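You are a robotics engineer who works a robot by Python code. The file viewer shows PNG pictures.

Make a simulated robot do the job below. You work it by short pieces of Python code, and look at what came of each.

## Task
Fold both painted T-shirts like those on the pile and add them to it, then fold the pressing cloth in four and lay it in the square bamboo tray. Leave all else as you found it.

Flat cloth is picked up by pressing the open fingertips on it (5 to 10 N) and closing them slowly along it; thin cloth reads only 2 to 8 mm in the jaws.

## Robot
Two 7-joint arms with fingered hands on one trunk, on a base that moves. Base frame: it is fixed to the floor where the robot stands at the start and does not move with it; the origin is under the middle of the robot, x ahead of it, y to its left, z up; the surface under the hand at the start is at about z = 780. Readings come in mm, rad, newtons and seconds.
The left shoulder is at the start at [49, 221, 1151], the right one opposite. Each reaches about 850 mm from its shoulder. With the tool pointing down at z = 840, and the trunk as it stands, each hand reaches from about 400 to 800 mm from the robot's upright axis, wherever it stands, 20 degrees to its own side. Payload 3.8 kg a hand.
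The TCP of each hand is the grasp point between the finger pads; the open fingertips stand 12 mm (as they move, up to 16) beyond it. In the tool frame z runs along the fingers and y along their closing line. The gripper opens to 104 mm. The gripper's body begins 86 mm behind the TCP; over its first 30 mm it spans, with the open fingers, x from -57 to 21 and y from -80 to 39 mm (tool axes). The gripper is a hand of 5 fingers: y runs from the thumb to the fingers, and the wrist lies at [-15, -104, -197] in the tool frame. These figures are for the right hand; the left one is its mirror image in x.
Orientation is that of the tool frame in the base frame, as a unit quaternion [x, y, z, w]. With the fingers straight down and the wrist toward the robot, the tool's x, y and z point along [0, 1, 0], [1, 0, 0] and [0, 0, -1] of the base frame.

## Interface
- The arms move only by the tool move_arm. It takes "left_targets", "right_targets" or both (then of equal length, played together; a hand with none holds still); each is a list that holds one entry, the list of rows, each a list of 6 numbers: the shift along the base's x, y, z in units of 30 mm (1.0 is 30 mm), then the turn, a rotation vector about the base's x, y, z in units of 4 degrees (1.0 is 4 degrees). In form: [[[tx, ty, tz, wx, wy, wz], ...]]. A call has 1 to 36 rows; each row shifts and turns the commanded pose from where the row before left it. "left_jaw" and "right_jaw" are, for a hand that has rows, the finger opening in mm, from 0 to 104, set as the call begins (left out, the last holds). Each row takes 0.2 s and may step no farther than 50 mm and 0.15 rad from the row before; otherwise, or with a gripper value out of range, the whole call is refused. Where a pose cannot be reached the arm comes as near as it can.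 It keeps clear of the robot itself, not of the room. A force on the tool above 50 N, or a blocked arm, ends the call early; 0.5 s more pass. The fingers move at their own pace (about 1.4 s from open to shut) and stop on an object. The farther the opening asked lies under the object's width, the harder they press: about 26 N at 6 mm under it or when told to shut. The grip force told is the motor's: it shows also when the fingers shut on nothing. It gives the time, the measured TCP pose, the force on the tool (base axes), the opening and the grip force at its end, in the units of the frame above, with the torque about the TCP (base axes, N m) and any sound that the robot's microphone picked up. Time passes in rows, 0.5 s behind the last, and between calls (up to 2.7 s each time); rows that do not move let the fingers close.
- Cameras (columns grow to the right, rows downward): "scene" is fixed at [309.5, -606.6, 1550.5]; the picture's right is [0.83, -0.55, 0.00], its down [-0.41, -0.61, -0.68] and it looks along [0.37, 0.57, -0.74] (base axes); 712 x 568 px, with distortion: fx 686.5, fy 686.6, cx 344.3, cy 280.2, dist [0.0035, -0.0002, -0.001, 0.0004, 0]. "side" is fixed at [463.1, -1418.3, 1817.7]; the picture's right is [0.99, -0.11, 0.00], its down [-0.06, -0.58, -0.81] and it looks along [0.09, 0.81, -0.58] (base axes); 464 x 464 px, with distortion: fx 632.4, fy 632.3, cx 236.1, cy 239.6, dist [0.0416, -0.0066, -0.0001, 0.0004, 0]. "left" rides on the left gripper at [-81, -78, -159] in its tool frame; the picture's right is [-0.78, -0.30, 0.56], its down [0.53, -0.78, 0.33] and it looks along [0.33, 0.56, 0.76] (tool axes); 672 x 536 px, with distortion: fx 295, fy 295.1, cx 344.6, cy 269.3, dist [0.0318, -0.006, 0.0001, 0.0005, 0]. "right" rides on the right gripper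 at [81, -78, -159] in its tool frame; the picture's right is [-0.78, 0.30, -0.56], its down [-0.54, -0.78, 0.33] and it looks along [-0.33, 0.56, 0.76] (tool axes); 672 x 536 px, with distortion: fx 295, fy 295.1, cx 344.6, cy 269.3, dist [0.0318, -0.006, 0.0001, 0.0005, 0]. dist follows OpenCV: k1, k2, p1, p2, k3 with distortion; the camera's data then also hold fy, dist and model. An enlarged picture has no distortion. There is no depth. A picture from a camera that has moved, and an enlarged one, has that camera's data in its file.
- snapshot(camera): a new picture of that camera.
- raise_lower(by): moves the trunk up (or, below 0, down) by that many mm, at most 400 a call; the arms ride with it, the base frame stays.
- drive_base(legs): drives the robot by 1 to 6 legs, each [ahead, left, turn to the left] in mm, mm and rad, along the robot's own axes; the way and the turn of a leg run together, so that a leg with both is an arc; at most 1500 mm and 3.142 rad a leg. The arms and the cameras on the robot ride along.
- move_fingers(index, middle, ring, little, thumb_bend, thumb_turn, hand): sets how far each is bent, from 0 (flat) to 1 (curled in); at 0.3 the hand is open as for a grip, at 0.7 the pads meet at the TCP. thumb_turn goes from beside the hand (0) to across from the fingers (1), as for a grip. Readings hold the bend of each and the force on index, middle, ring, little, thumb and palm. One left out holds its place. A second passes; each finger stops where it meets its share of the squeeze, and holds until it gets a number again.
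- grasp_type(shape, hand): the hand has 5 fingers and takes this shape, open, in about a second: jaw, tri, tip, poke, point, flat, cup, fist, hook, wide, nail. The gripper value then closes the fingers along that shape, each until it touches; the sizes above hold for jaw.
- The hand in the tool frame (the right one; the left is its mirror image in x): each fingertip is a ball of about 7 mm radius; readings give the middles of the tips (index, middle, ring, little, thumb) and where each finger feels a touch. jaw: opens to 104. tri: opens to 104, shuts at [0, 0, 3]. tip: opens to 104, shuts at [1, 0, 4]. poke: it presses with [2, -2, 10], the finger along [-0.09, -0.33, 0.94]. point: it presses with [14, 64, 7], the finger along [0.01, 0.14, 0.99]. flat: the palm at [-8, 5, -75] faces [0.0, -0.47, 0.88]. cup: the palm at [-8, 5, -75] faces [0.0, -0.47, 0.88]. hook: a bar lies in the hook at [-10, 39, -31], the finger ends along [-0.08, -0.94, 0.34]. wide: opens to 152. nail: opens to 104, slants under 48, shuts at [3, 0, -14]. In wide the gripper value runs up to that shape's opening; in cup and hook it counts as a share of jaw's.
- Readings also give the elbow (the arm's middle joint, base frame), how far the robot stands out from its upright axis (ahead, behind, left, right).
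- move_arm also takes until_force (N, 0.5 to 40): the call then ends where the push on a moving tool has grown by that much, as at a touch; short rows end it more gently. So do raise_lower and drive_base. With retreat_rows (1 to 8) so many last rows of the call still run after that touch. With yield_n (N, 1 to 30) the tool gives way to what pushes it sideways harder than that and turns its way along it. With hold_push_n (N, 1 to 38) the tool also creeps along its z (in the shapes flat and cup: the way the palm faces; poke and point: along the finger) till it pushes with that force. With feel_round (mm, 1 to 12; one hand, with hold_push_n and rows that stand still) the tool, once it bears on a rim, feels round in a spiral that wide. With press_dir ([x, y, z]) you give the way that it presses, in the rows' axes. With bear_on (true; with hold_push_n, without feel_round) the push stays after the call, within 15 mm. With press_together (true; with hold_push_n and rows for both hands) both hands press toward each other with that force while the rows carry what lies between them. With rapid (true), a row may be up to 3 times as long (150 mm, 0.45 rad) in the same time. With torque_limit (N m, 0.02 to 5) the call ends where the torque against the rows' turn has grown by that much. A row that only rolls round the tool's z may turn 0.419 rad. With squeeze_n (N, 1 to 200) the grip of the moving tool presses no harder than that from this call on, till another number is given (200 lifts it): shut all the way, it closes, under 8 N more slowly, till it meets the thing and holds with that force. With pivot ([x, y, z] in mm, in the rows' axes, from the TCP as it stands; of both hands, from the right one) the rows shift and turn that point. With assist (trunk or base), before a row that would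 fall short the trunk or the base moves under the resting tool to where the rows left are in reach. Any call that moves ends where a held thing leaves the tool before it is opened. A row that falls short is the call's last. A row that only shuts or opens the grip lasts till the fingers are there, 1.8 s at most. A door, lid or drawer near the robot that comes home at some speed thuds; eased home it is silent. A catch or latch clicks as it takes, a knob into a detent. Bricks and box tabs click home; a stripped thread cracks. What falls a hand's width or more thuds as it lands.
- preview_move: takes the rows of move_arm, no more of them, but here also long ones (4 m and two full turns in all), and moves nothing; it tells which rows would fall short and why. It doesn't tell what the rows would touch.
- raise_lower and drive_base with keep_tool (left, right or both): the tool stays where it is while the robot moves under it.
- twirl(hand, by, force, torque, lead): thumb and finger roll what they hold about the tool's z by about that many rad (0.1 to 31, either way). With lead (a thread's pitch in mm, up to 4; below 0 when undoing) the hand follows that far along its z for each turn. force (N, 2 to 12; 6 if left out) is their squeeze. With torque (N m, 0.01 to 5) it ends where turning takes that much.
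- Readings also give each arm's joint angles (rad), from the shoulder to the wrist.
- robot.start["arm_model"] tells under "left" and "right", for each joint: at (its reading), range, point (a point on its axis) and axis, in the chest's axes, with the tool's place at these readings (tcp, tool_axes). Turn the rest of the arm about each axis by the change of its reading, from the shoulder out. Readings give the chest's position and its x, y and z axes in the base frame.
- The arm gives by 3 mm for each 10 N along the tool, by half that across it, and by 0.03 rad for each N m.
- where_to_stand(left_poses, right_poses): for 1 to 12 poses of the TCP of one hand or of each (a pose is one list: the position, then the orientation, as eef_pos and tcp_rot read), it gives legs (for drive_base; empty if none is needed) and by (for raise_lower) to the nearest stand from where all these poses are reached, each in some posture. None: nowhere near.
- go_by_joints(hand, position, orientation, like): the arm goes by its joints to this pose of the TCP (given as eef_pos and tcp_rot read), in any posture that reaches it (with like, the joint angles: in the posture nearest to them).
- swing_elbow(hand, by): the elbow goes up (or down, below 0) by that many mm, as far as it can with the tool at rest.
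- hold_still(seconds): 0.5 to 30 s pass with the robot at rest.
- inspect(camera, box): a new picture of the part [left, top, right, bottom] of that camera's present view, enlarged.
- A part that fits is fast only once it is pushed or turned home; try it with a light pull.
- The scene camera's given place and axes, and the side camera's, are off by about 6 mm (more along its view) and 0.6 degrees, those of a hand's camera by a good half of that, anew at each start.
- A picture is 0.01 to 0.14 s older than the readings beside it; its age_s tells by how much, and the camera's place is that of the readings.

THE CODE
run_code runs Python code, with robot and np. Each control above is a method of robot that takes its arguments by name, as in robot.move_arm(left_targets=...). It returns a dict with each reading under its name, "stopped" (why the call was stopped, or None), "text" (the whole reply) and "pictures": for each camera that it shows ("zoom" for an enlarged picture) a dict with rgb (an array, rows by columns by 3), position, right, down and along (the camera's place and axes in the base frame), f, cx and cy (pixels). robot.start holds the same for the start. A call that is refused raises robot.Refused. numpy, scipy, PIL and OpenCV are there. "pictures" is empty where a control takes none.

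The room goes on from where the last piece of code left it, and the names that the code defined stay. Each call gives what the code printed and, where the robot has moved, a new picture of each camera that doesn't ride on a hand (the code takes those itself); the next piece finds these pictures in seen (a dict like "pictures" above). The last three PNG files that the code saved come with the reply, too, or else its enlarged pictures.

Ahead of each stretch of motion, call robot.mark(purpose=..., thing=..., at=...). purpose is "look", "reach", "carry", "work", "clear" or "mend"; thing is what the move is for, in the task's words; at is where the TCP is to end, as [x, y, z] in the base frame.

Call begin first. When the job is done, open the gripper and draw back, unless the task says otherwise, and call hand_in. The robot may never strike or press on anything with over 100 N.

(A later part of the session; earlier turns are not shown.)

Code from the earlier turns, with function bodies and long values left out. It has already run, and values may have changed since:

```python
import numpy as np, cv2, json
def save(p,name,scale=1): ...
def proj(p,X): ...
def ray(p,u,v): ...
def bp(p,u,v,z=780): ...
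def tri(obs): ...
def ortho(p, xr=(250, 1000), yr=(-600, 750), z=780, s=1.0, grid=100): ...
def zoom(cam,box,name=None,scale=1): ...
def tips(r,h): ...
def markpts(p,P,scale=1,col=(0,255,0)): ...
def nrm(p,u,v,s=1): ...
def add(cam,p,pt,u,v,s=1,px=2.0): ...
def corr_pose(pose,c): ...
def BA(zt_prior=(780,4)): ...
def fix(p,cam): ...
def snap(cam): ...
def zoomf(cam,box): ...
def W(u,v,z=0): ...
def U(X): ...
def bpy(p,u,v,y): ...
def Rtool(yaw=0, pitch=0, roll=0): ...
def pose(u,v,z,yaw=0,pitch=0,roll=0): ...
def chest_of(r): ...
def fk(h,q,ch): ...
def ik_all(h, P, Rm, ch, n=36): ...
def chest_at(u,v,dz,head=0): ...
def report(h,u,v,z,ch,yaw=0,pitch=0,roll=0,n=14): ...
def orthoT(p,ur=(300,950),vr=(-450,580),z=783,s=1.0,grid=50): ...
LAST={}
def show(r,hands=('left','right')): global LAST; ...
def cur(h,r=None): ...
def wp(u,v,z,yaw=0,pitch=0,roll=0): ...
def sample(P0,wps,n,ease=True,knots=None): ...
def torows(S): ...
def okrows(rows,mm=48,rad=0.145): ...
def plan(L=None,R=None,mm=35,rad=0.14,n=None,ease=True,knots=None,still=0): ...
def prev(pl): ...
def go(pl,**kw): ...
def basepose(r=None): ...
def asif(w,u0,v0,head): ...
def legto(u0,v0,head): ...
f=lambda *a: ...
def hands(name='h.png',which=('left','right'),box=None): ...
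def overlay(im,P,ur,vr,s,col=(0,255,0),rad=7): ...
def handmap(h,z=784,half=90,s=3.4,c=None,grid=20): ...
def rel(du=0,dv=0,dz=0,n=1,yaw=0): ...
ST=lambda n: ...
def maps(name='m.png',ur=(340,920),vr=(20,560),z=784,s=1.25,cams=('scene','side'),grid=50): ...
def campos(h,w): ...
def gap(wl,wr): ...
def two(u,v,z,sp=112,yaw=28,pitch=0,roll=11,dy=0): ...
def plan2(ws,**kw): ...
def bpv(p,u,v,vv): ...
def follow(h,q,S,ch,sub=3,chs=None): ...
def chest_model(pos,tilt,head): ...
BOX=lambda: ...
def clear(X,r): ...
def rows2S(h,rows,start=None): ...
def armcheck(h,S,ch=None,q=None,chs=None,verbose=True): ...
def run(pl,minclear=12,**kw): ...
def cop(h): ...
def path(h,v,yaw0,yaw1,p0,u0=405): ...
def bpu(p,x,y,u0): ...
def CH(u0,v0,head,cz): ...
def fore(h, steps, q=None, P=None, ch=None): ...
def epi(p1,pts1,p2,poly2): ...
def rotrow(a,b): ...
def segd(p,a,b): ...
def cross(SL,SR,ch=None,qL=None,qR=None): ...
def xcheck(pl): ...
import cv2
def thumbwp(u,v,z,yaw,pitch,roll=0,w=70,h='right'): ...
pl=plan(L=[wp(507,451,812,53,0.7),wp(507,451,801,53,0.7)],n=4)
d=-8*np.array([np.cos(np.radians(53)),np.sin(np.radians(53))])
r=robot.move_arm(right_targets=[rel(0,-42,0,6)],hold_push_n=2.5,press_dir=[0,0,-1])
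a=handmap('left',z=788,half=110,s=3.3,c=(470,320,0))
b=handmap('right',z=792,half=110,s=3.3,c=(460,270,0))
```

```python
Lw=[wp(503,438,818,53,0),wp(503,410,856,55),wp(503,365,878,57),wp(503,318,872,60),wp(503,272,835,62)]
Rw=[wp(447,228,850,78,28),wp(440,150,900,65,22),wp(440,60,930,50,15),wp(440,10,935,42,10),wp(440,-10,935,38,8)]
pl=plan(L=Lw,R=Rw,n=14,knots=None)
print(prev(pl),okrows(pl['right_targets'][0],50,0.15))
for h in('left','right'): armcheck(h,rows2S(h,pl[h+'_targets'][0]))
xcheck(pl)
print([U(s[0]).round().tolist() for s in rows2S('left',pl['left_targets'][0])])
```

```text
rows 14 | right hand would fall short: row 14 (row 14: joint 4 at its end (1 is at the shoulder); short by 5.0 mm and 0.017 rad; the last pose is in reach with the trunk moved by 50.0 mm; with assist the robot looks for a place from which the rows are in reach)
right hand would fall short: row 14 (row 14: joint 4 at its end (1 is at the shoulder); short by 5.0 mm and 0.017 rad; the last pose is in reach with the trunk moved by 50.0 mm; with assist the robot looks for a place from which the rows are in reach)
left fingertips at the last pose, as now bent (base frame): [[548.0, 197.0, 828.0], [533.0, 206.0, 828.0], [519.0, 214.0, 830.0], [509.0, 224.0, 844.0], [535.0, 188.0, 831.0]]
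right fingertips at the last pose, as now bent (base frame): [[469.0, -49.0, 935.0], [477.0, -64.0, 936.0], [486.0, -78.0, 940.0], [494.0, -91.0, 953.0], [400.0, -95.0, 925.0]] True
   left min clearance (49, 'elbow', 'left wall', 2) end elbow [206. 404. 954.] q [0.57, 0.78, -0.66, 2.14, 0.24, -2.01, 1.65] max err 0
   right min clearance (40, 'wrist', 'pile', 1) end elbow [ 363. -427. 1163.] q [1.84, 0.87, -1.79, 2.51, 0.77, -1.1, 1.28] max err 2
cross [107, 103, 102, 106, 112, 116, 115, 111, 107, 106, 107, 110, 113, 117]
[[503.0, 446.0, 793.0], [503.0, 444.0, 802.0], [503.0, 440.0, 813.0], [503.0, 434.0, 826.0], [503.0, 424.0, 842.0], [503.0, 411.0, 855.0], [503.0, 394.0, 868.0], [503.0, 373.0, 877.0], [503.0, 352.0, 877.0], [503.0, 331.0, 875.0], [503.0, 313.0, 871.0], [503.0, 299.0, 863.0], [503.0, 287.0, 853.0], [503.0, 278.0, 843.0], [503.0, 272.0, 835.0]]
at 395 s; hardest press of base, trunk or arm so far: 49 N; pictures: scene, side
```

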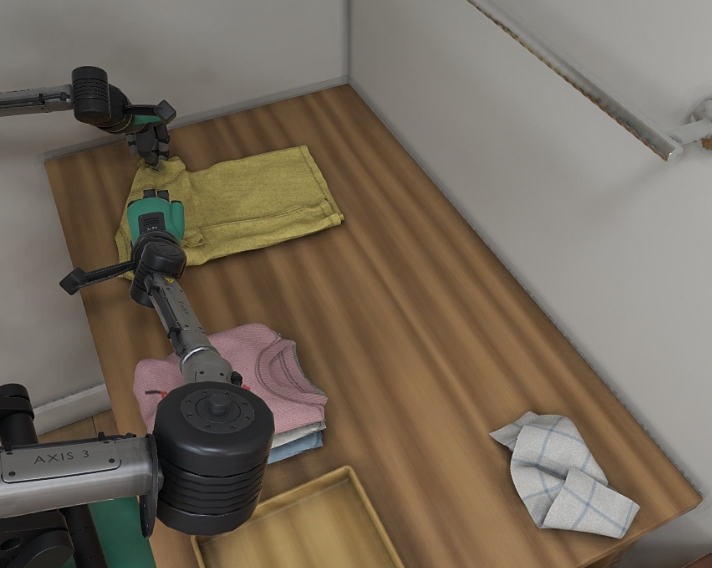

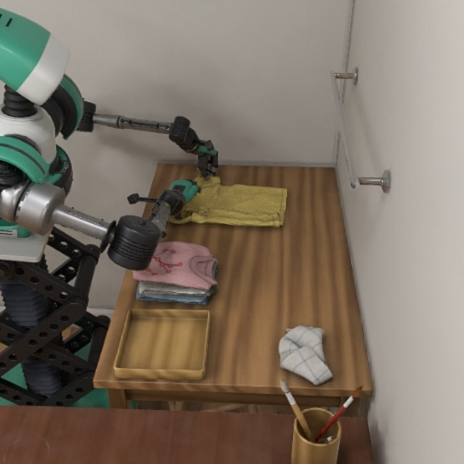

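```python
Lw=[wp(503,438,818,53,0),wp(503,410,856,53),wp(503,365,878,53),wp(503,318,872,53),wp(503,272,835,53)]
Rw=[wp(447,228,850,78,28),wp(448,160,890,65,22),wp(455,90,912,50,15),wp(462,45,918,40,10),wp(466,25,918,36,8)]
pl=plan(L=Lw,R=Rw,n=14)
if xcheck(pl)>20:
    robot.mark(purpose='work',thing='left sleeve of the yellow T-shirt',at=list(W(503,272,835)))
    r=run(pl,right_jaw=40)
    maps('m.png',ur=(340,800),vr=(120,480),s=1.7)
    save(np.hstack([snap('left')['rgb'],snap('right')['rgb']]),'h.png')
```

```text
cross [108, 104, 102, 105, 108, 111, 107, 100, 92, 85, 80, 76, 75, 74]
rows 14 | every row is in reach
   left min clearance (48, 'elbow', 'left wall', 3) end elbow [186. 402. 943.] q [0.46, 0.77, -0.55, 2.18, 0.19, -1.91, 1.46] max err 0
   right min clearance (38, 'wrist', 'pile', 1) end elbow [ 391. -389. 1146.] q [1.75, 0.72, -1.76, 2.37, 0.7, -1.15, 1.32] max err 0
t 398.0 stopped None
left uvz [503.  269.1 829.7] yaw 53.2 zaxis [-0.01 -0.   -1.  ] F [ 0.8 -0.3 -0.8] w 1.4 gf 14.9 ff [0.0, 0.1, 0.0, 0.0, 0.0, 0.1]
   elbow [186. 396. 937.] q [0.46, 0.74, -0.55, 2.18, 0.18, -1.92, 1.46] tips [[-5.9, 11.1, 5.5], [11.7, 7.3, 3.9], [26.4, 2.9, 0.7], [41.9, 5.1, -13.4], [-0.2, -2.4, 1.1]]
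right uvz [466.8  24.9 916.9] yaw 36.4 zaxis [ 0.12  0.09 -0.99] F [ 0.3 -0.8  0.1] w 38.5 gf 0.1 ff [0.0, 0.0, 0.1, 0.1, 0.1, 0.1]
   elbow [ 388. -390. 1141.] q [1.73, 0.72, -1.75, 2.37, 0.69, -1.14, 1.31] tips [[6.2, 27.4, 5.2], [-11.5, 26.1, 3.5], [-28.1, 27.7, -0.1], [-42.9, 30.2, -12.8], [0.1, -27.4, 3.5]]
at 398 s; hardest press of base, trunk or arm so far: 49 N; pictures: scene, side, m.png, h.png
```

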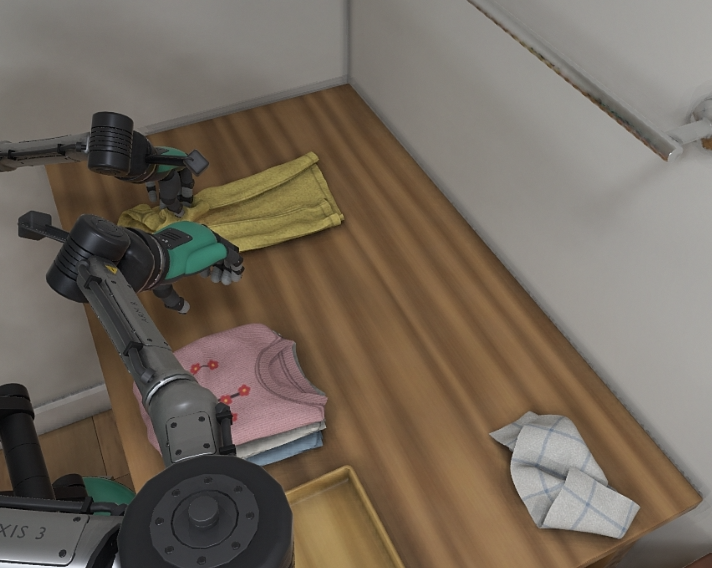

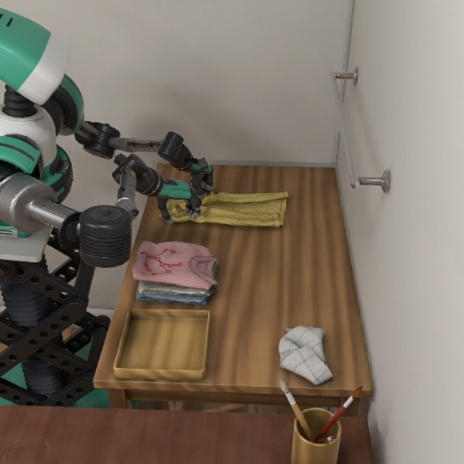

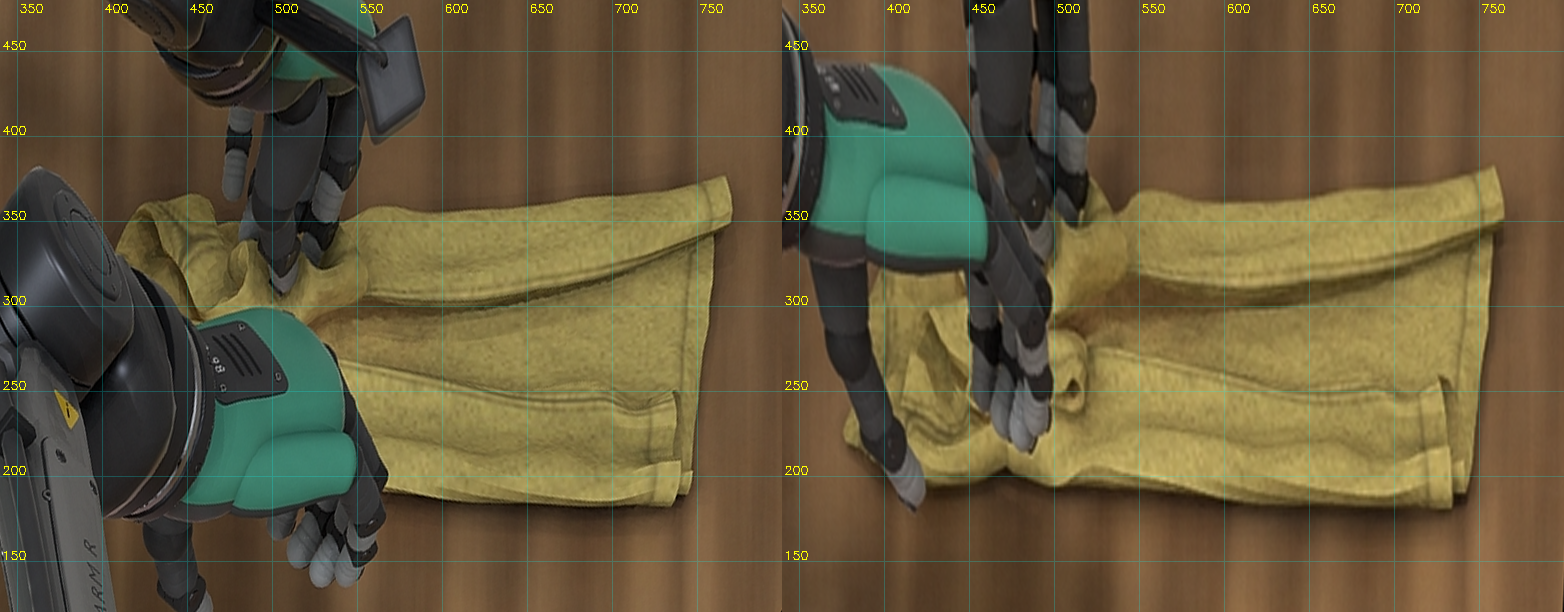

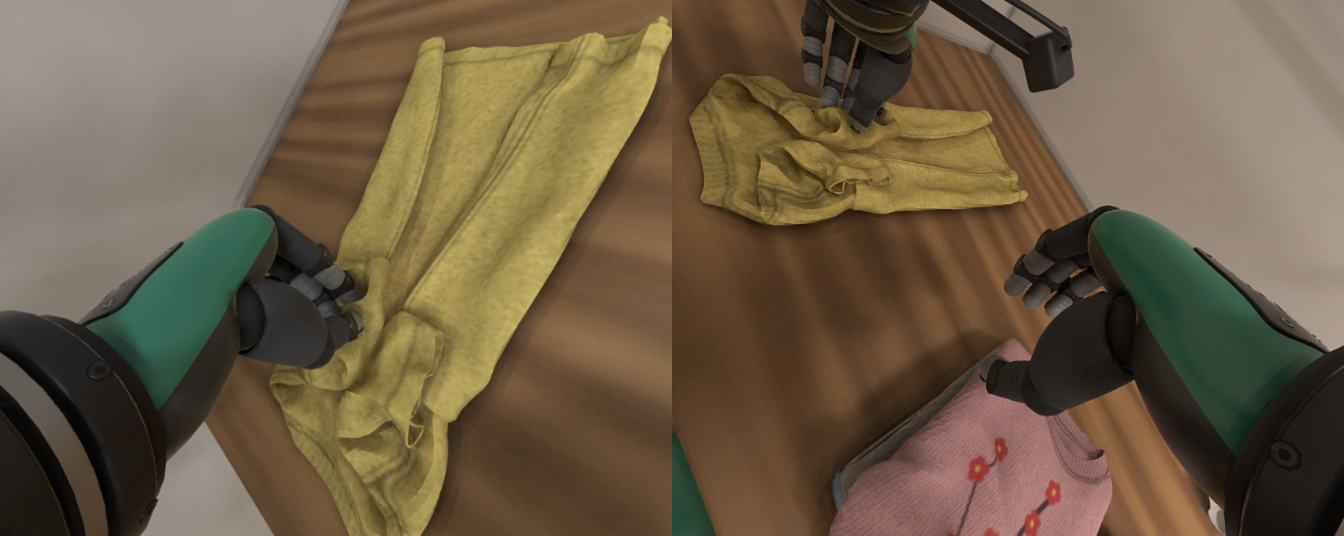

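```python
a=zoomf('right',[10,50,250,240]);save(a,'h.png')
pl_=snap('left');pr_=snap('right')
im=np.hstack([orthoT(pl_,(360,790),(150,400),790,2.0,50),orthoT(pr_,(360,790),(150,400),790,2.0,50)]);save(im,'m.png')
```

```text
at 398 s; hardest press of base, trunk or arm so far: 49 N; pictures: h.png, m.png
```

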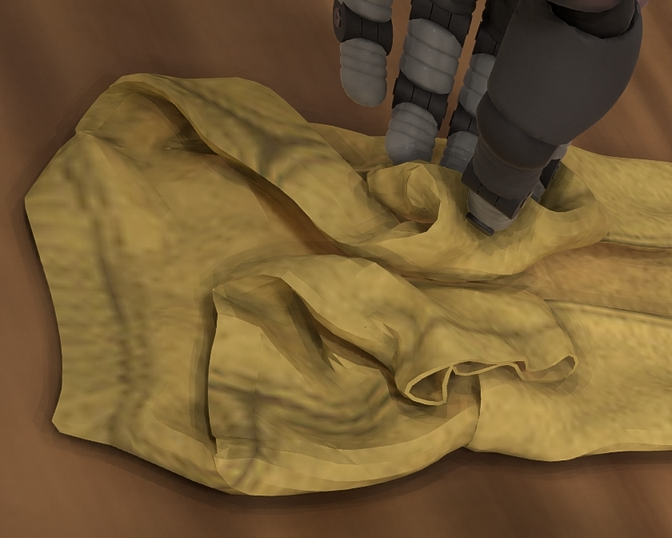

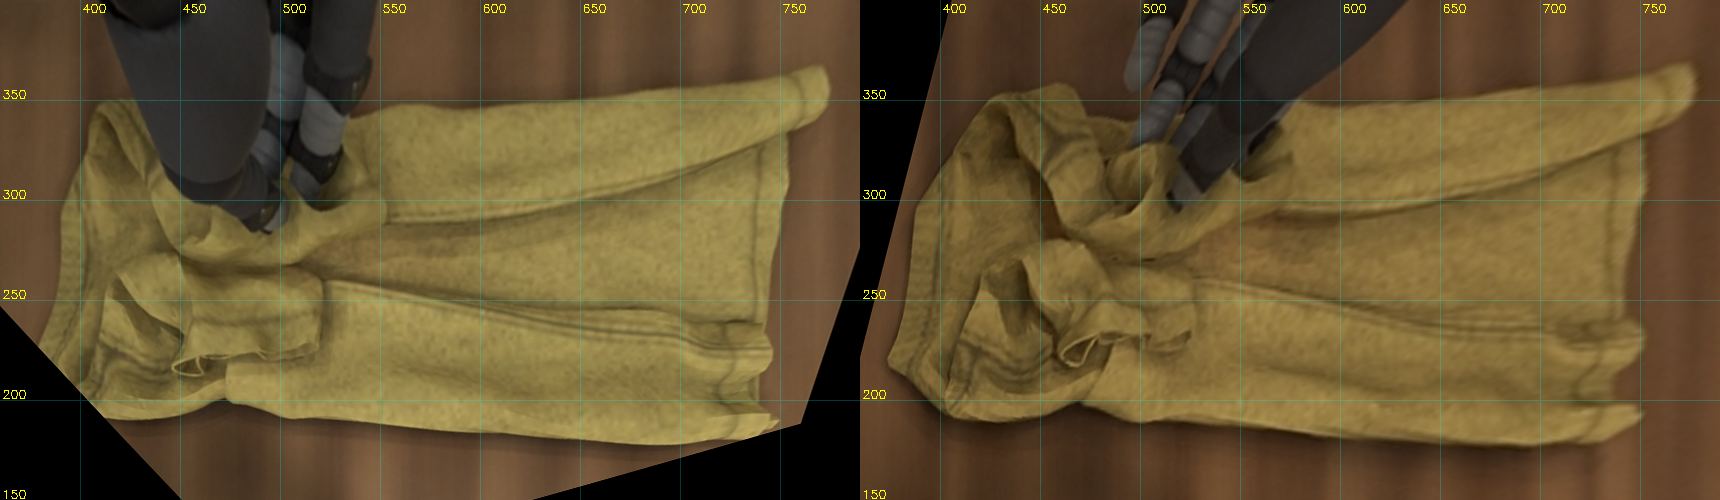

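```python
pl=plan(L=[wp(503,266,816,53)],n=2);r=run(pl)
robot.mark(purpose='clear',thing='left sleeve of the yellow T-shirt',at=list(W(520,262,858)))
r=robot.move_arm(left_targets=[ST(2)+rel(0,-8,12,2)+rel(8,-2,30,2)],left_jaw=44);show(r,['left'])
a=zoomf('right',[10,30,250,220]);hands('h.png',('left',));save(a,'m.png')
```

```text
rows 2 | every row is in reach
   left min clearance (110, 'elbow', 'left wall', 1) end elbow [183. 397. 935.] q [0.43, 0.75, -0.57, 2.16, 0.14, -1.88, 1.48] max err 0
t 398.8 stopped None
left uvz [502.7 265.6 817.1] yaw 52.8 zaxis [-0.  0. -1.] F [1.5 0.7 0.1] w 1.4 gf 15.6 ff [0.1, 0.0, 0.1, 0.0, 0.0, 0.0]
   elbow [186. 397. 936.] q [0.44, 0.75, -0.59, 2.16, 0.15, -1.88, 1.48] tips [[-5.9, 11.1, 5.5], [11.7, 7.3, 3.9], [26.4, 2.9, 0.7], [41.9, 5.1, -13.4], [-0.2, -2.4, 1.1]]
t 401.3 stopped None
left uvz [510.8 256.4 859.1] yaw 52.8 zaxis [-0.  0. -1.] F [-0.   0.3 -0.5] w 44.2 gf 0.0 ff [0.1, 0.0, 0.0, 0.0, 0.1, 0.0]
   elbow [210. 388. 939.] q [0.55, 0.7, -0.57, 2.18, 0.18, -2.0, 1.43] tips [[-6.0, 29.3, 3.7], [10.5, 29.5, 3.9], [27.2, 29.9, 0.2], [42.8, 31.8, -12.6], [-0.8, -29.7, 3.2]]
at 401 s; hardest press of base, trunk or arm so far: 49 N; pictures: scene, side, h.png, m.png
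```

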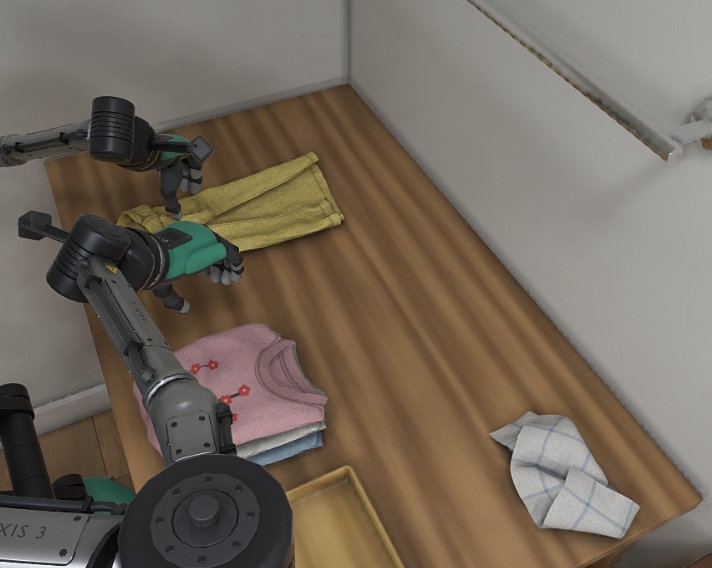

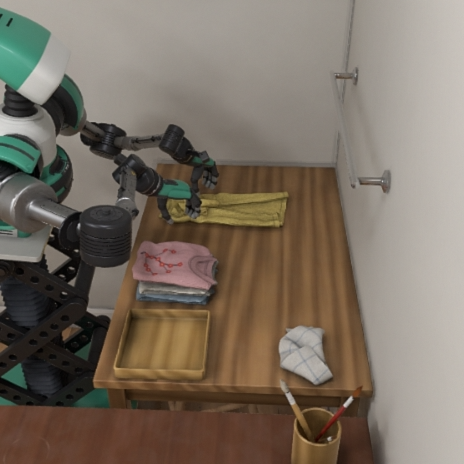

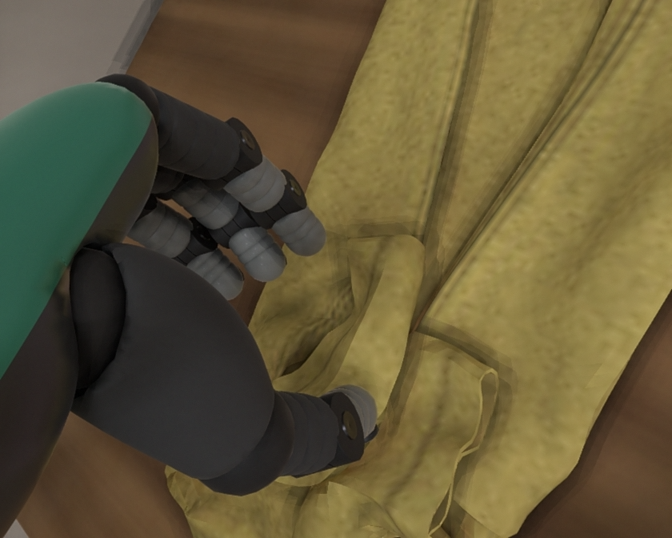

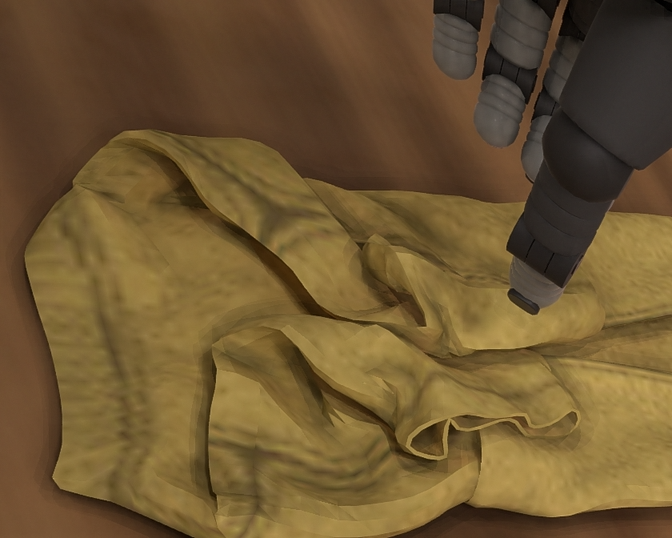

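```python
pl=plan(L=[wp(620,310,858,55,-4),wp(705,350,838,60,-10),wp(724,358,815,60,-10)],mm=40)
robot.mark(purpose='reach',thing='left hem of the yellow T-shirt',at=list(W(724,358,815)))
r=run(pl,left_jaw=50);print(U(tips(LAST,'left')).round())
a=handmap('left',z=788,half=80,s=4,c=(730,330,0));b=zoom('left',[240,120,540,420])['rgb']
save(np.hstack([a,cv2.resize(b,(a.shape[0],a.shape[0]))]),'h.png')
```

```text
rows 9 | every row is in reach
   left min clearance (119, 'elbow', 'left wall', 1) end elbow [ 348.  312. 1012.] q [1.13, 0.37, -0.57, 0.86, 0.25, -1.48, 1.12] max err 0
t 403.6 stopped None
left uvz [724.7 358.4 814.2] yaw 60.2 zaxis [-0.09 -0.15 -0.98] F [ 0.  -0.2 -0.1] w 49.2 gf 0.1 ff [0.0, 0.0, 0.1, 0.0, 0.0, 0.0]
   elbow [ 348.  312. 1012.] q [1.13, 0.36, -0.56, 0.86, 0.24, -1.48, 1.12] tips [[-6.2, 31.9, 3.4], [11.2, 32.3, 4.4], [26.3, 33.5, 0.1], [42.9, 34.6, -12.5], [-0.3, -33.2, 3.3]]
[[745. 382. 805.]
 [730. 391. 804.]
 [718. 400. 808.]
 [705. 411. 821.]
 [708. 329. 817.]]
at 404 s; hardest press of base, trunk or arm so far: 49 N; pictures: scene, side, h.png
```

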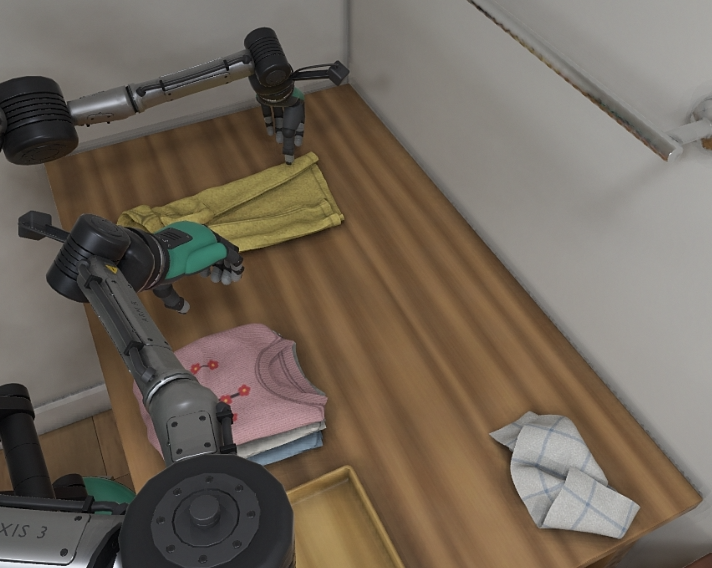

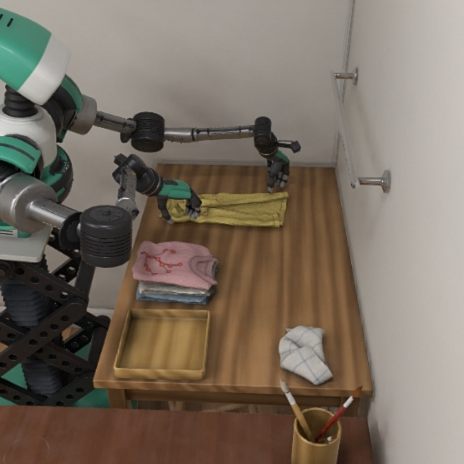

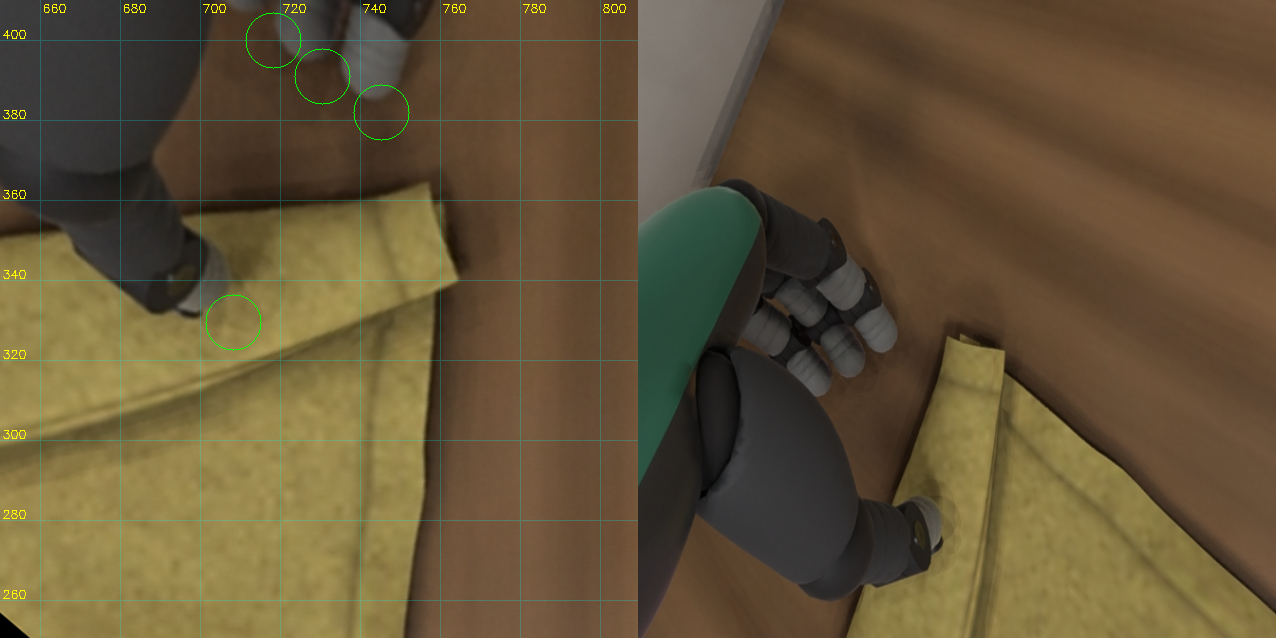

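```python
pl=plan(L=[wp(723,348,809,60,-10),wp(721,325,809,60,-10),wp(719,298,809.5,60,-10)],n=7)
robot.mark(purpose='work',thing='left side fold of the yellow T-shirt',at=list(W(717,275,812)))
r=run(pl);print(U(tips(LAST,'left')).round())
a=handmap('left',z=788,half=90,s=3.6,c=(710,300,0));b=zoomf('scene',[250,130,360,240])['rgb']
save(np.hstack([a,cv2.resize(b,(a.shape[0],a.shape[0]))]),'h.png')
```

```text
rows 7 | every row is in reach
   left min clearance (147, 'elbow', 'table', 7) end elbow [347. 294. 996.] q [1.09, 0.3, -0.59, 0.96, 0.21, -1.56, 1.22] max err 0
t 405.4 stopped None
left uvz [718.1 297.5 809. ] yaw 60.2 zaxis [-0.08 -0.15 -0.99] F [ 0.6  0.1 -0.2] w 49.2 gf 0.0 ff [0.0, 0.1, 0.1, 0.0, 0.0, 0.0]
   elbow [346. 293. 996.] q [1.08, 0.3, -0.59, 0.97, 0.19, -1.57, 1.22] tips [[-6.2, 31.9, 3.4], [11.2, 32.3, 4.4], [26.3, 33.5, 0.1], [42.9, 34.6, -12.5], [-0.3, -33.2, 3.3]]
[[739. 321. 800.]
 [724. 330. 799.]
 [712. 339. 803.]
 [699. 350. 815.]
 [702. 269. 811.]]
at 406 s; hardest press of base, trunk or arm so far: 49 N; pictures: scene, side, h.png
```

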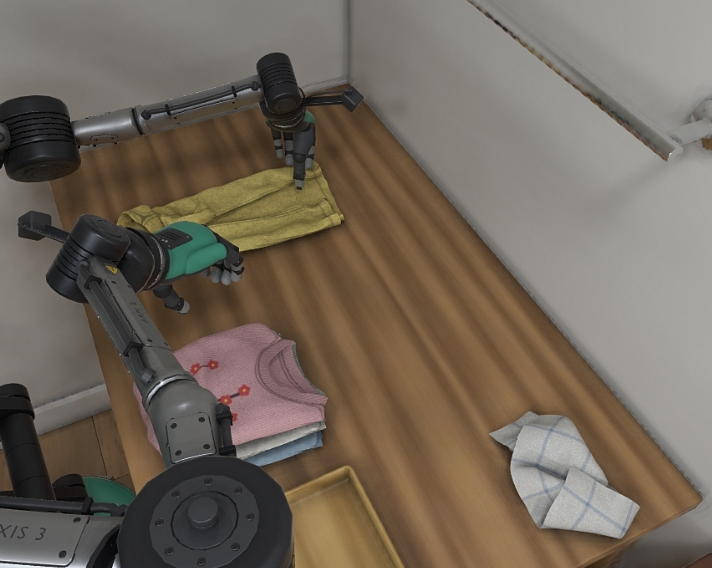

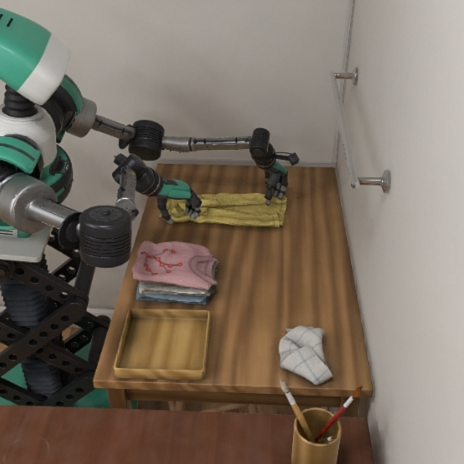

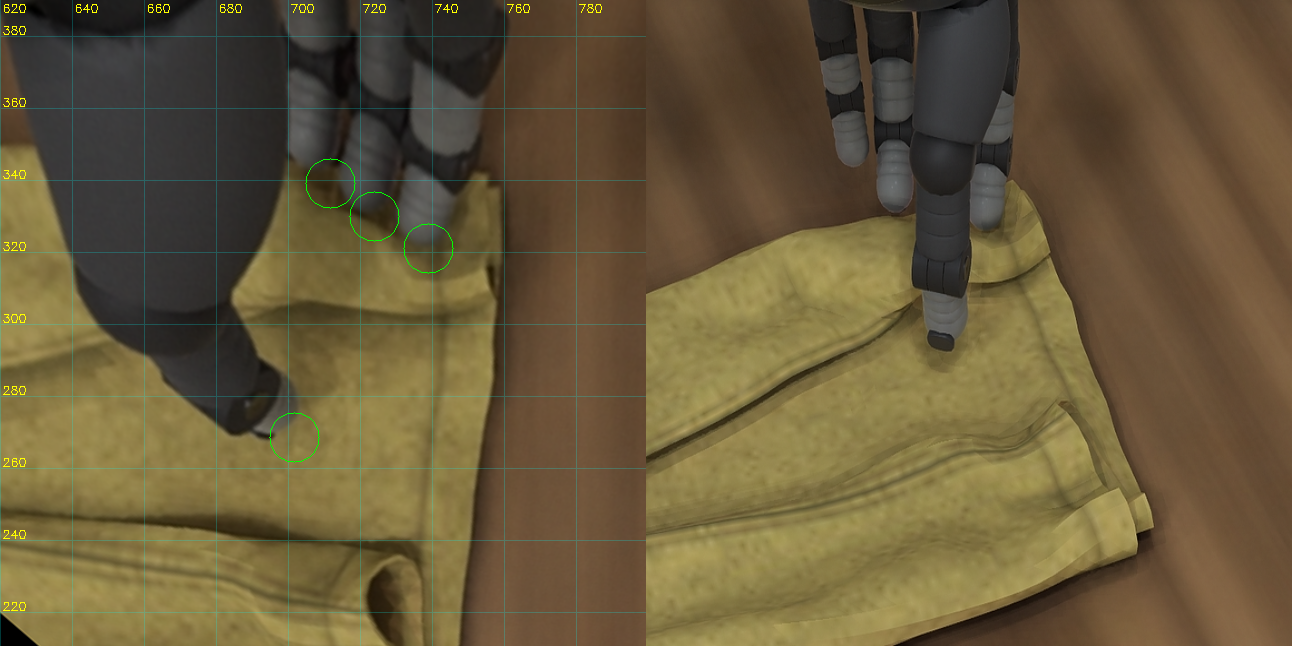

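```python
PILE_TOP=858
c_now=(72,-19,4.3,1149)
def test(c1,verbose=True):
    print('stand',c1)
    seq=[[two(425,267,850,pitch=8)],[two(425,267,797,pitch=8)],[two(470,267,900,pitch=10),two(540,240,1080,pitch=25),two(580,120,1210,pitch=30)],[two(575,-74,1205,pitch=25)],[two(520,-74,1178,pitch=20),two(345,-74,1015,pitch=0)],[two(450,-74,1000,pitch=-5),two(536,-74,885,pitch=-15)]]
    for i,h in enumerate(('left','right')):
        print(h)
        steps=[([w[i] for w in s],c1) for s in seq]
        fore(h,steps,ch=c_now)
for c1 in[(-65,10,0,1149),(-65,20,0,1233)]: test(c1)
```

```text
stand (-65, 10, 0, 1149)
left
    [425. 323. 850.] (-65, 10, 0, 1149)   left min clearance (18, 'elbow', 'left wall', 14) end elbow [  11.  489. 1005.] q [0.11, 1.08, -0.0, 1.86, 1.48, -0.95, -0.28] max err 0
    [425. 323. 797.] (-65, 10, 0, 1149)   left min clearance (19, 'elbow', 'left wall', 1) end elbow [  9. 477. 984.] q [0.1, 1.01, -0.07, 1.78, 1.44, -0.89, -0.38] max err 0
    [ 580.  176. 1210.] (-65, 10, 0, 1149)   left min clearance (27, 'elbow', 'left wall', 2) end elbow [ 226.  392. 1088.] q [1.38, 0.63, -0.44, 1.5, 1.24, -1.24, 0.06] max err 0
    [ 575.  -18. 1205.] (-65, 10, 0, 1149)   left min clearance (118, 'elbow', 'left wall', 1) end elbow [ 273.  289. 1117.] q [1.55, 0.27, -0.71, 1.41, 0.95, -1.25, 0.39] max err 0
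    [ 345.  -18. 1015.] (-65, 10, 0, 1149)   left min clearance (161, 'elbow', 'left wall', 14) end elbow [ 228.  346. 1022.] q [1.18, 0.48, -0.86, 2.2, 0.95, -1.65, 0.91] max err 0
    [536. -18. 885.] (-65, 10, 0, 1149)   left min clearance (163, 'elbow', 'left wall', 1) end elbow [ 260.  253. 1039.] q [1.3, 0.16, -0.98, 1.1, 1.0, -1.38, 0.34] max err 0
right
    [425. 211. 850.] (-65, 10, 0, 1149)   right min clearance (135, 'wrist', 'pile', 11) end elbow [ 274. -214. 1084.] q [1.53, 0.11, -1.72, 1.55, 0.68, -0.89, 1.34] max err 0
    [425. 211. 797.] (-65, 10, 0, 1149)   right min clearance (93, 'wrist', 'pile', 14) end elbow [ 267. -207. 1057.] q [1.44, 0.09, -1.77, 1.47, 0.58, -0.82, 1.38] max err 0
    [ 580.   64. 1210.] (-65, 10, 0, 1149)   right min clearance (105, 'wrist', 'pile', 1) end elbow [ 252. -316. 1212.] q [1.95, 0.46, -1.37, 1.43, 1.27, -0.8, 0.66] max err 0
    [ 575. -130. 1205.] (-65, 10, 0, 1149)   right min clearance (331, 'elbow', 'desk', 14) end elbow [ 194. -414. 1188.] q [1.88, 0.86, -1.25, 1.48, 1.65, -0.93, 0.19] max err 0
    [ 345. -130. 1015.] (-65, 10, 0, 1149)   right min clearance (295, 'elbow', 'desk', 14) end elbow [  85. -487. 1153.] q [1.77, 1.33, -1.4, 2.34, 1.53, -1.08, 0.64] max err 0
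    [ 536. -130.  885.] (-65, 10, 0, 1149)   right min clearance (185, 'wrist', 'pile', 14) end elbow [ 233. -369. 1117.] q [1.61, 0.67, -1.53, 1.29, 1.61, -1.11, 0.19] max err 0
stand (-65, 20, 0, 1233)
left
    [425. 323. 850.] (-65, 20, 0, 1233)   left min clearance (26, 'elbow', 'left wall', 13) end elbow [  13.  481. 1070.] q [0.21, 1.0, -0.33, 1.64, 1.47, -0.79, -0.42] max err 0
    [425. 323. 797.] (-65, 20, 0, 1233)   left min clearance (26, 'elbow', 'left wall', 1) end elbow [  16.  464. 1048.] q [0.21, 0.9, -0.37, 1.51, 1.47, -0.74, -0.55] max err 0
    [ 580.  176. 1210.] (-65, 20, 0, 1233)   left min clearance (35, 'elbow', 'left wall', 4) end elbow [ 186.  404. 1137.] q [1.13, 0.64, -0.5, 1.51, 1.22, -1.06, -0.01] max err 0
    [ 575.  -18. 1205.] (-65, 20, 0, 1233)   left min clearance (106, 'elbow', 'left wall', 1) end elbow [ 239.  299. 1158.] q [1.3, 0.27, -0.75, 1.4, 0.87, -1.1, 0.35] max err 0
    [ 345.  -18. 1015.] (-65, 20, 0, 1233)   left min clearance (150, 'elbow', 'left wall', 14) end elbow [ 174.  357. 1067.] q [0.91, 0.49, -0.95, 2.11, 0.76, -1.47, 0.82] max err 0
    [536. -18. 885.] (-65, 20, 0, 1233)   left min clearance (153, 'elbow', 'left wall', 1) end elbow [ 230.  215. 1116.] q [1.17, -0.01, -0.98, 0.72, 0.96, -1.17, 0.16] max err 0
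right
    [425. 211. 850.] (-65, 20, 0, 1233)   right min clearance (135, 'wrist', 'pile', 11) end elbow [ 238. -191. 1134.] q [1.32, 0.06, -1.81, 1.33, 0.58, -0.7, 1.35] max err 0
    [425. 211. 797.] (-65, 20, 0, 1233)   right min clearance (93, 'wrist', 'pile', 14) end elbow [ 225. -176. 1106.] q [1.22, 0.01, -1.85, 1.18, 0.49, -0.61, 1.38] max err 0
    [ 580.   64. 1210.] (-65, 20, 0, 1233)   right min clearance (105, 'wrist', 'pile', 1) end elbow [ 225. -316. 1288.] q [1.85, 0.5, -1.61, 1.44, 1.23, -0.55, 0.74] max err 0
    [ 575. -130. 1205.] (-65, 20, 0, 1233)   right min clearance (377, 'wrist', 'rail', 1) end elbow [ 162. -412. 1265.] q [1.79, 0.9, -1.5, 1.48, 1.76, -0.68, 0.08] max err 0
    [ 345. -130. 1015.] (-65, 20, 0, 1233)   right min clearance (307, 'wrist', 'pile', 14) end elbow [  65. -475. 1235.] q [1.72, 1.31, -1.75, 2.26, 1.35, -0.84, 0.61] max err 0
    [ 536. -130.  885.] (-65, 20, 0, 1233)   right min clearance (185, 'wrist', 'pile', 14) end elbow [ 223. -324. 1184.] q [1.47, 0.53, -1.72, 1.02, 1.76, -0.92, 0.0] max err 0
at 406 s; hardest press of base, trunk or arm so far: 49 N; pictures: none, as the robot has not moved
```

```python
pl=plan(L=[wp(717,284,811,60,-10),wp(712,272,830,58,-8),wp(695,275,875,50,-3)],n=5)
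r=run(pl)
robot.mark(purpose='reach',thing='shoulders of the yellow T-shirt',at=list(W(428,322,850)))
r=robot.drive_base(legs=[legto(-65,-22,4.3)]);show(r);print(basepose(),U(np.r_[basepose()[:2],0]))
maps('m.png',ur=(340,800),vr=(120,420),s=1.7)
save(np.hstack([snap('left')['rgb'],snap('right')['rgb']]),'h.png')
```

```text
rows 5 | every row is in reach
   left min clearance (135, 'elbow', 'table', 4) end elbow [326. 321. 984.] q [1.01, 0.41, -0.61, 1.37, 0.19, -1.71, 1.14] max err 0
t 406.9 stopped None
left uvz [695.4 275.8 876.1] yaw 49.5 zaxis [-0.03 -0.05 -1.  ] F [ 0.1  0.5 -0.9] w 49.2 gf 0.1 ff [0.0, 0.0, 0.0, 0.0, 0.0, 0.1]
   elbow [327. 329. 990.] q [1.02, 0.42, -0.63, 1.37, 0.22, -1.71, 1.15] tips [[-6.2, 31.9, 3.4], [11.2, 32.3, 4.4], [26.3, 33.5, 0.1], [42.9, 34.6, -12.5], [-0.3, -33.2, 3.3]]
t 408.8 stopped None
left uvz [559. 274. 875.] yaw 49.8 zaxis [-0.03 -0.04 -1.  ] F [ 0.7 -0.3 -0.1] w 49.2 gf 0.1 ff [0.0, 0.0, 0.0, 0.0, 0.0, 0.1]
   elbow [187. 326. 988.] q [1.02, 0.42, -0.63, 1.37, 0.21, -1.7, 1.15] tips [[-6.2, 31.9, 3.4], [11.2, 32.3, 4.4], [26.3, 33.5, 0.1], [42.9, 34.6, -12.5], [-0.3, -33.2, 3.3]]
right uvz [332.4  24.1 916.1] yaw 36.3 zaxis [ 0.11  0.08 -0.99] F [ 0.1 -0.1 -0.2] w 38.5 gf 0.0 ff [0.0, 0.0, 0.0, 0.0, 0.0, 0.1]
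   elbow [ 256. -394. 1142.] q [1.74, 0.72, -1.75, 2.37, 0.7, -1.14, 1.31] tips [[6.2, 27.4, 5.2], [-11.5, 26.1, 3.5], [-28.1, 27.7, -0.1], [-42.9, 30.2, -12.8], [0.1, -27.4, 3.5]]
[-66.3   -10.4    -0.078] [-63.99938049 -20.19725963   0.        ]
at 409 s; hardest press of base, trunk or arm so far: 49 N; pictures: scene, side, m.png, h.png
```

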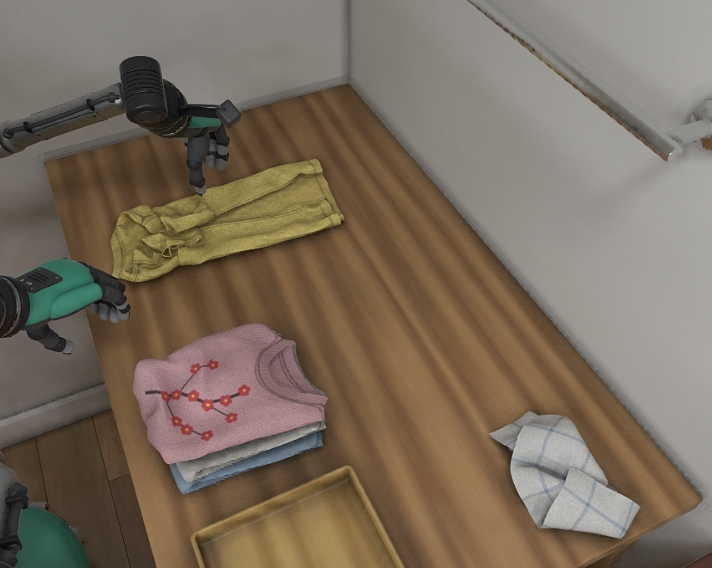

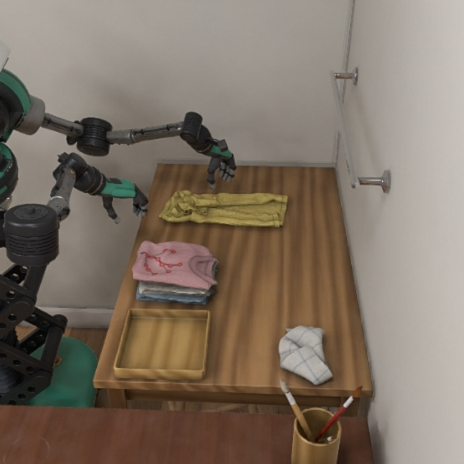

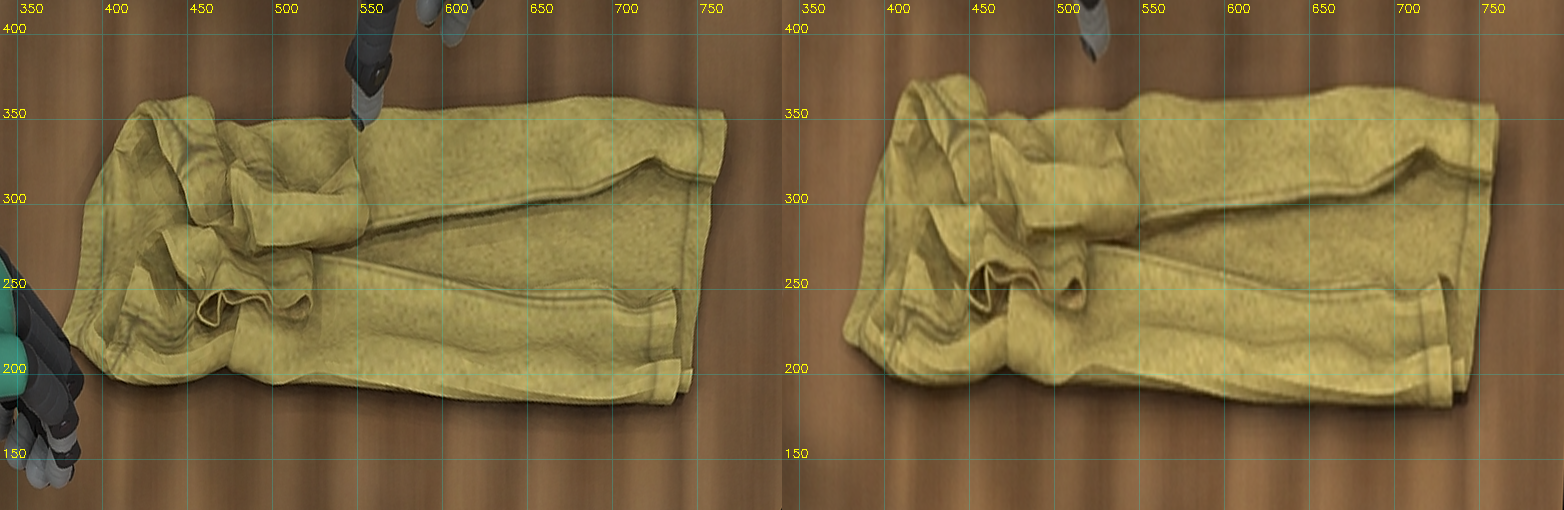

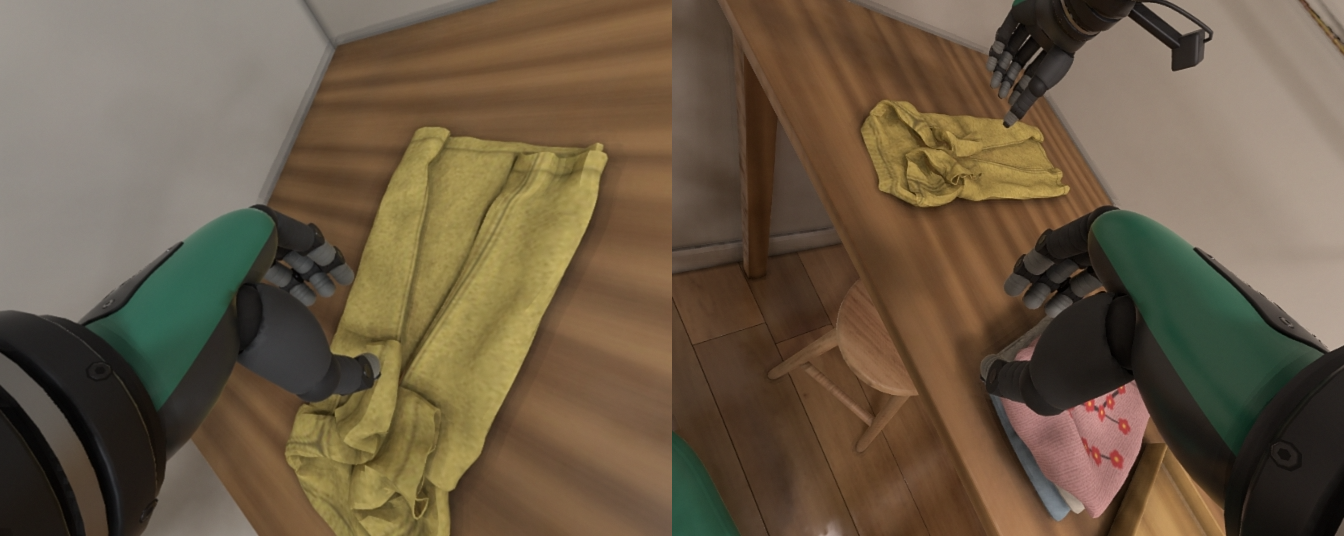

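```python
wl,wr=two(420,268,850,sp=116,pitch=8,dy=-5)
pl=plan(L=[wp(490,310,868,10,3,-5),wl],R=[wp(375,130,895,32,8,5),wr],mm=35)
print(U(wl[0]),U(wr[0]))
if xcheck(pl)>12:
    r=run(pl,left_jaw=36,right_jaw=36)
    a=handmap('left',z=790,half=75,s=4.8);b=handmap('right',z=790,half=75,s=4.8)
    save(np.hstack([a,b]),'m.png');hands('h.png')
    print(U(tips(LAST,'left')).round(),U(tips(LAST,'right')).round())
```

```text
[425.05503308 325.77929249 850.        ] [414.94496692 210.22070751 850.        ]
cross [161, 156, 147, 131, 102, 79, 68, 74, 89, 83, 77, 76, 69, 62]
rows 14 | every row is in reach
   left min clearance (48, 'elbow', 'left wall', 11) end elbow [  17.  457. 1002.] q [0.38, 1.04, -0.2, 1.69, 1.6, -1.06, -0.51] max err 0
   right min clearance (143, 'wrist', 'pile', 14) end elbow [ 291. -212. 1082.] q [1.52, 0.09, -1.71, 1.57, 0.61, -1.03, 1.51] max err 0
t 412.2 stopped None
left uvz [424.6 325.9 850.8] yaw -32.7 zaxis [ 0.01 -0.24 -0.97] F [-0.5  0.6 -0.2] w 35.6 gf 0.1 ff [0.0, 0.0, 0.1, 0.1, 0.1, 0.1]
   elbow [  14.  458. 1002.] q [0.37, 1.05, -0.19, 1.69, 1.6, -1.06, -0.51] tips [[-5.9, 24.5, 3.9], [11.2, 25.3, 4.0], [26.7, 25.9, -0.3], [43.0, 27.3, -11.8], [0.4, -25.9, 3.2]]
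right uvz [413.9 211.3 850.8] yaw 23.0 zaxis [ 0.06  0.23 -0.97] F [-0.1 -0.6 -0.7] w 35.7 gf 0.0 ff [0.1, 0.0, 0.0, 0.1, 0.1, 0.0]
   elbow [ 293. -212. 1083.] q [1.51, 0.09, -1.7, 1.57, 0.6, -1.04, 1.51] tips [[5.7, 25.7, 3.5], [-11.0, 25.9, 3.7], [-28.2, 26.7, -0.2], [-42.8, 27.4, -12.1], [-0.3, -26.4, 2.6]]
[[442. 307. 852.]
 [452. 320. 848.]
 [461. 334. 850.]
 [471. 349. 858.]
 [403. 339. 844.]] [[435. 227. 852.]
 [442. 212. 849.]
 [450. 196. 850.]
 [456. 181. 858.]
 [390. 201. 844.]]
at 412 s; hardest press of base, trunk or arm so far: 49 N; pictures: scene, side, m.png, h.png
```

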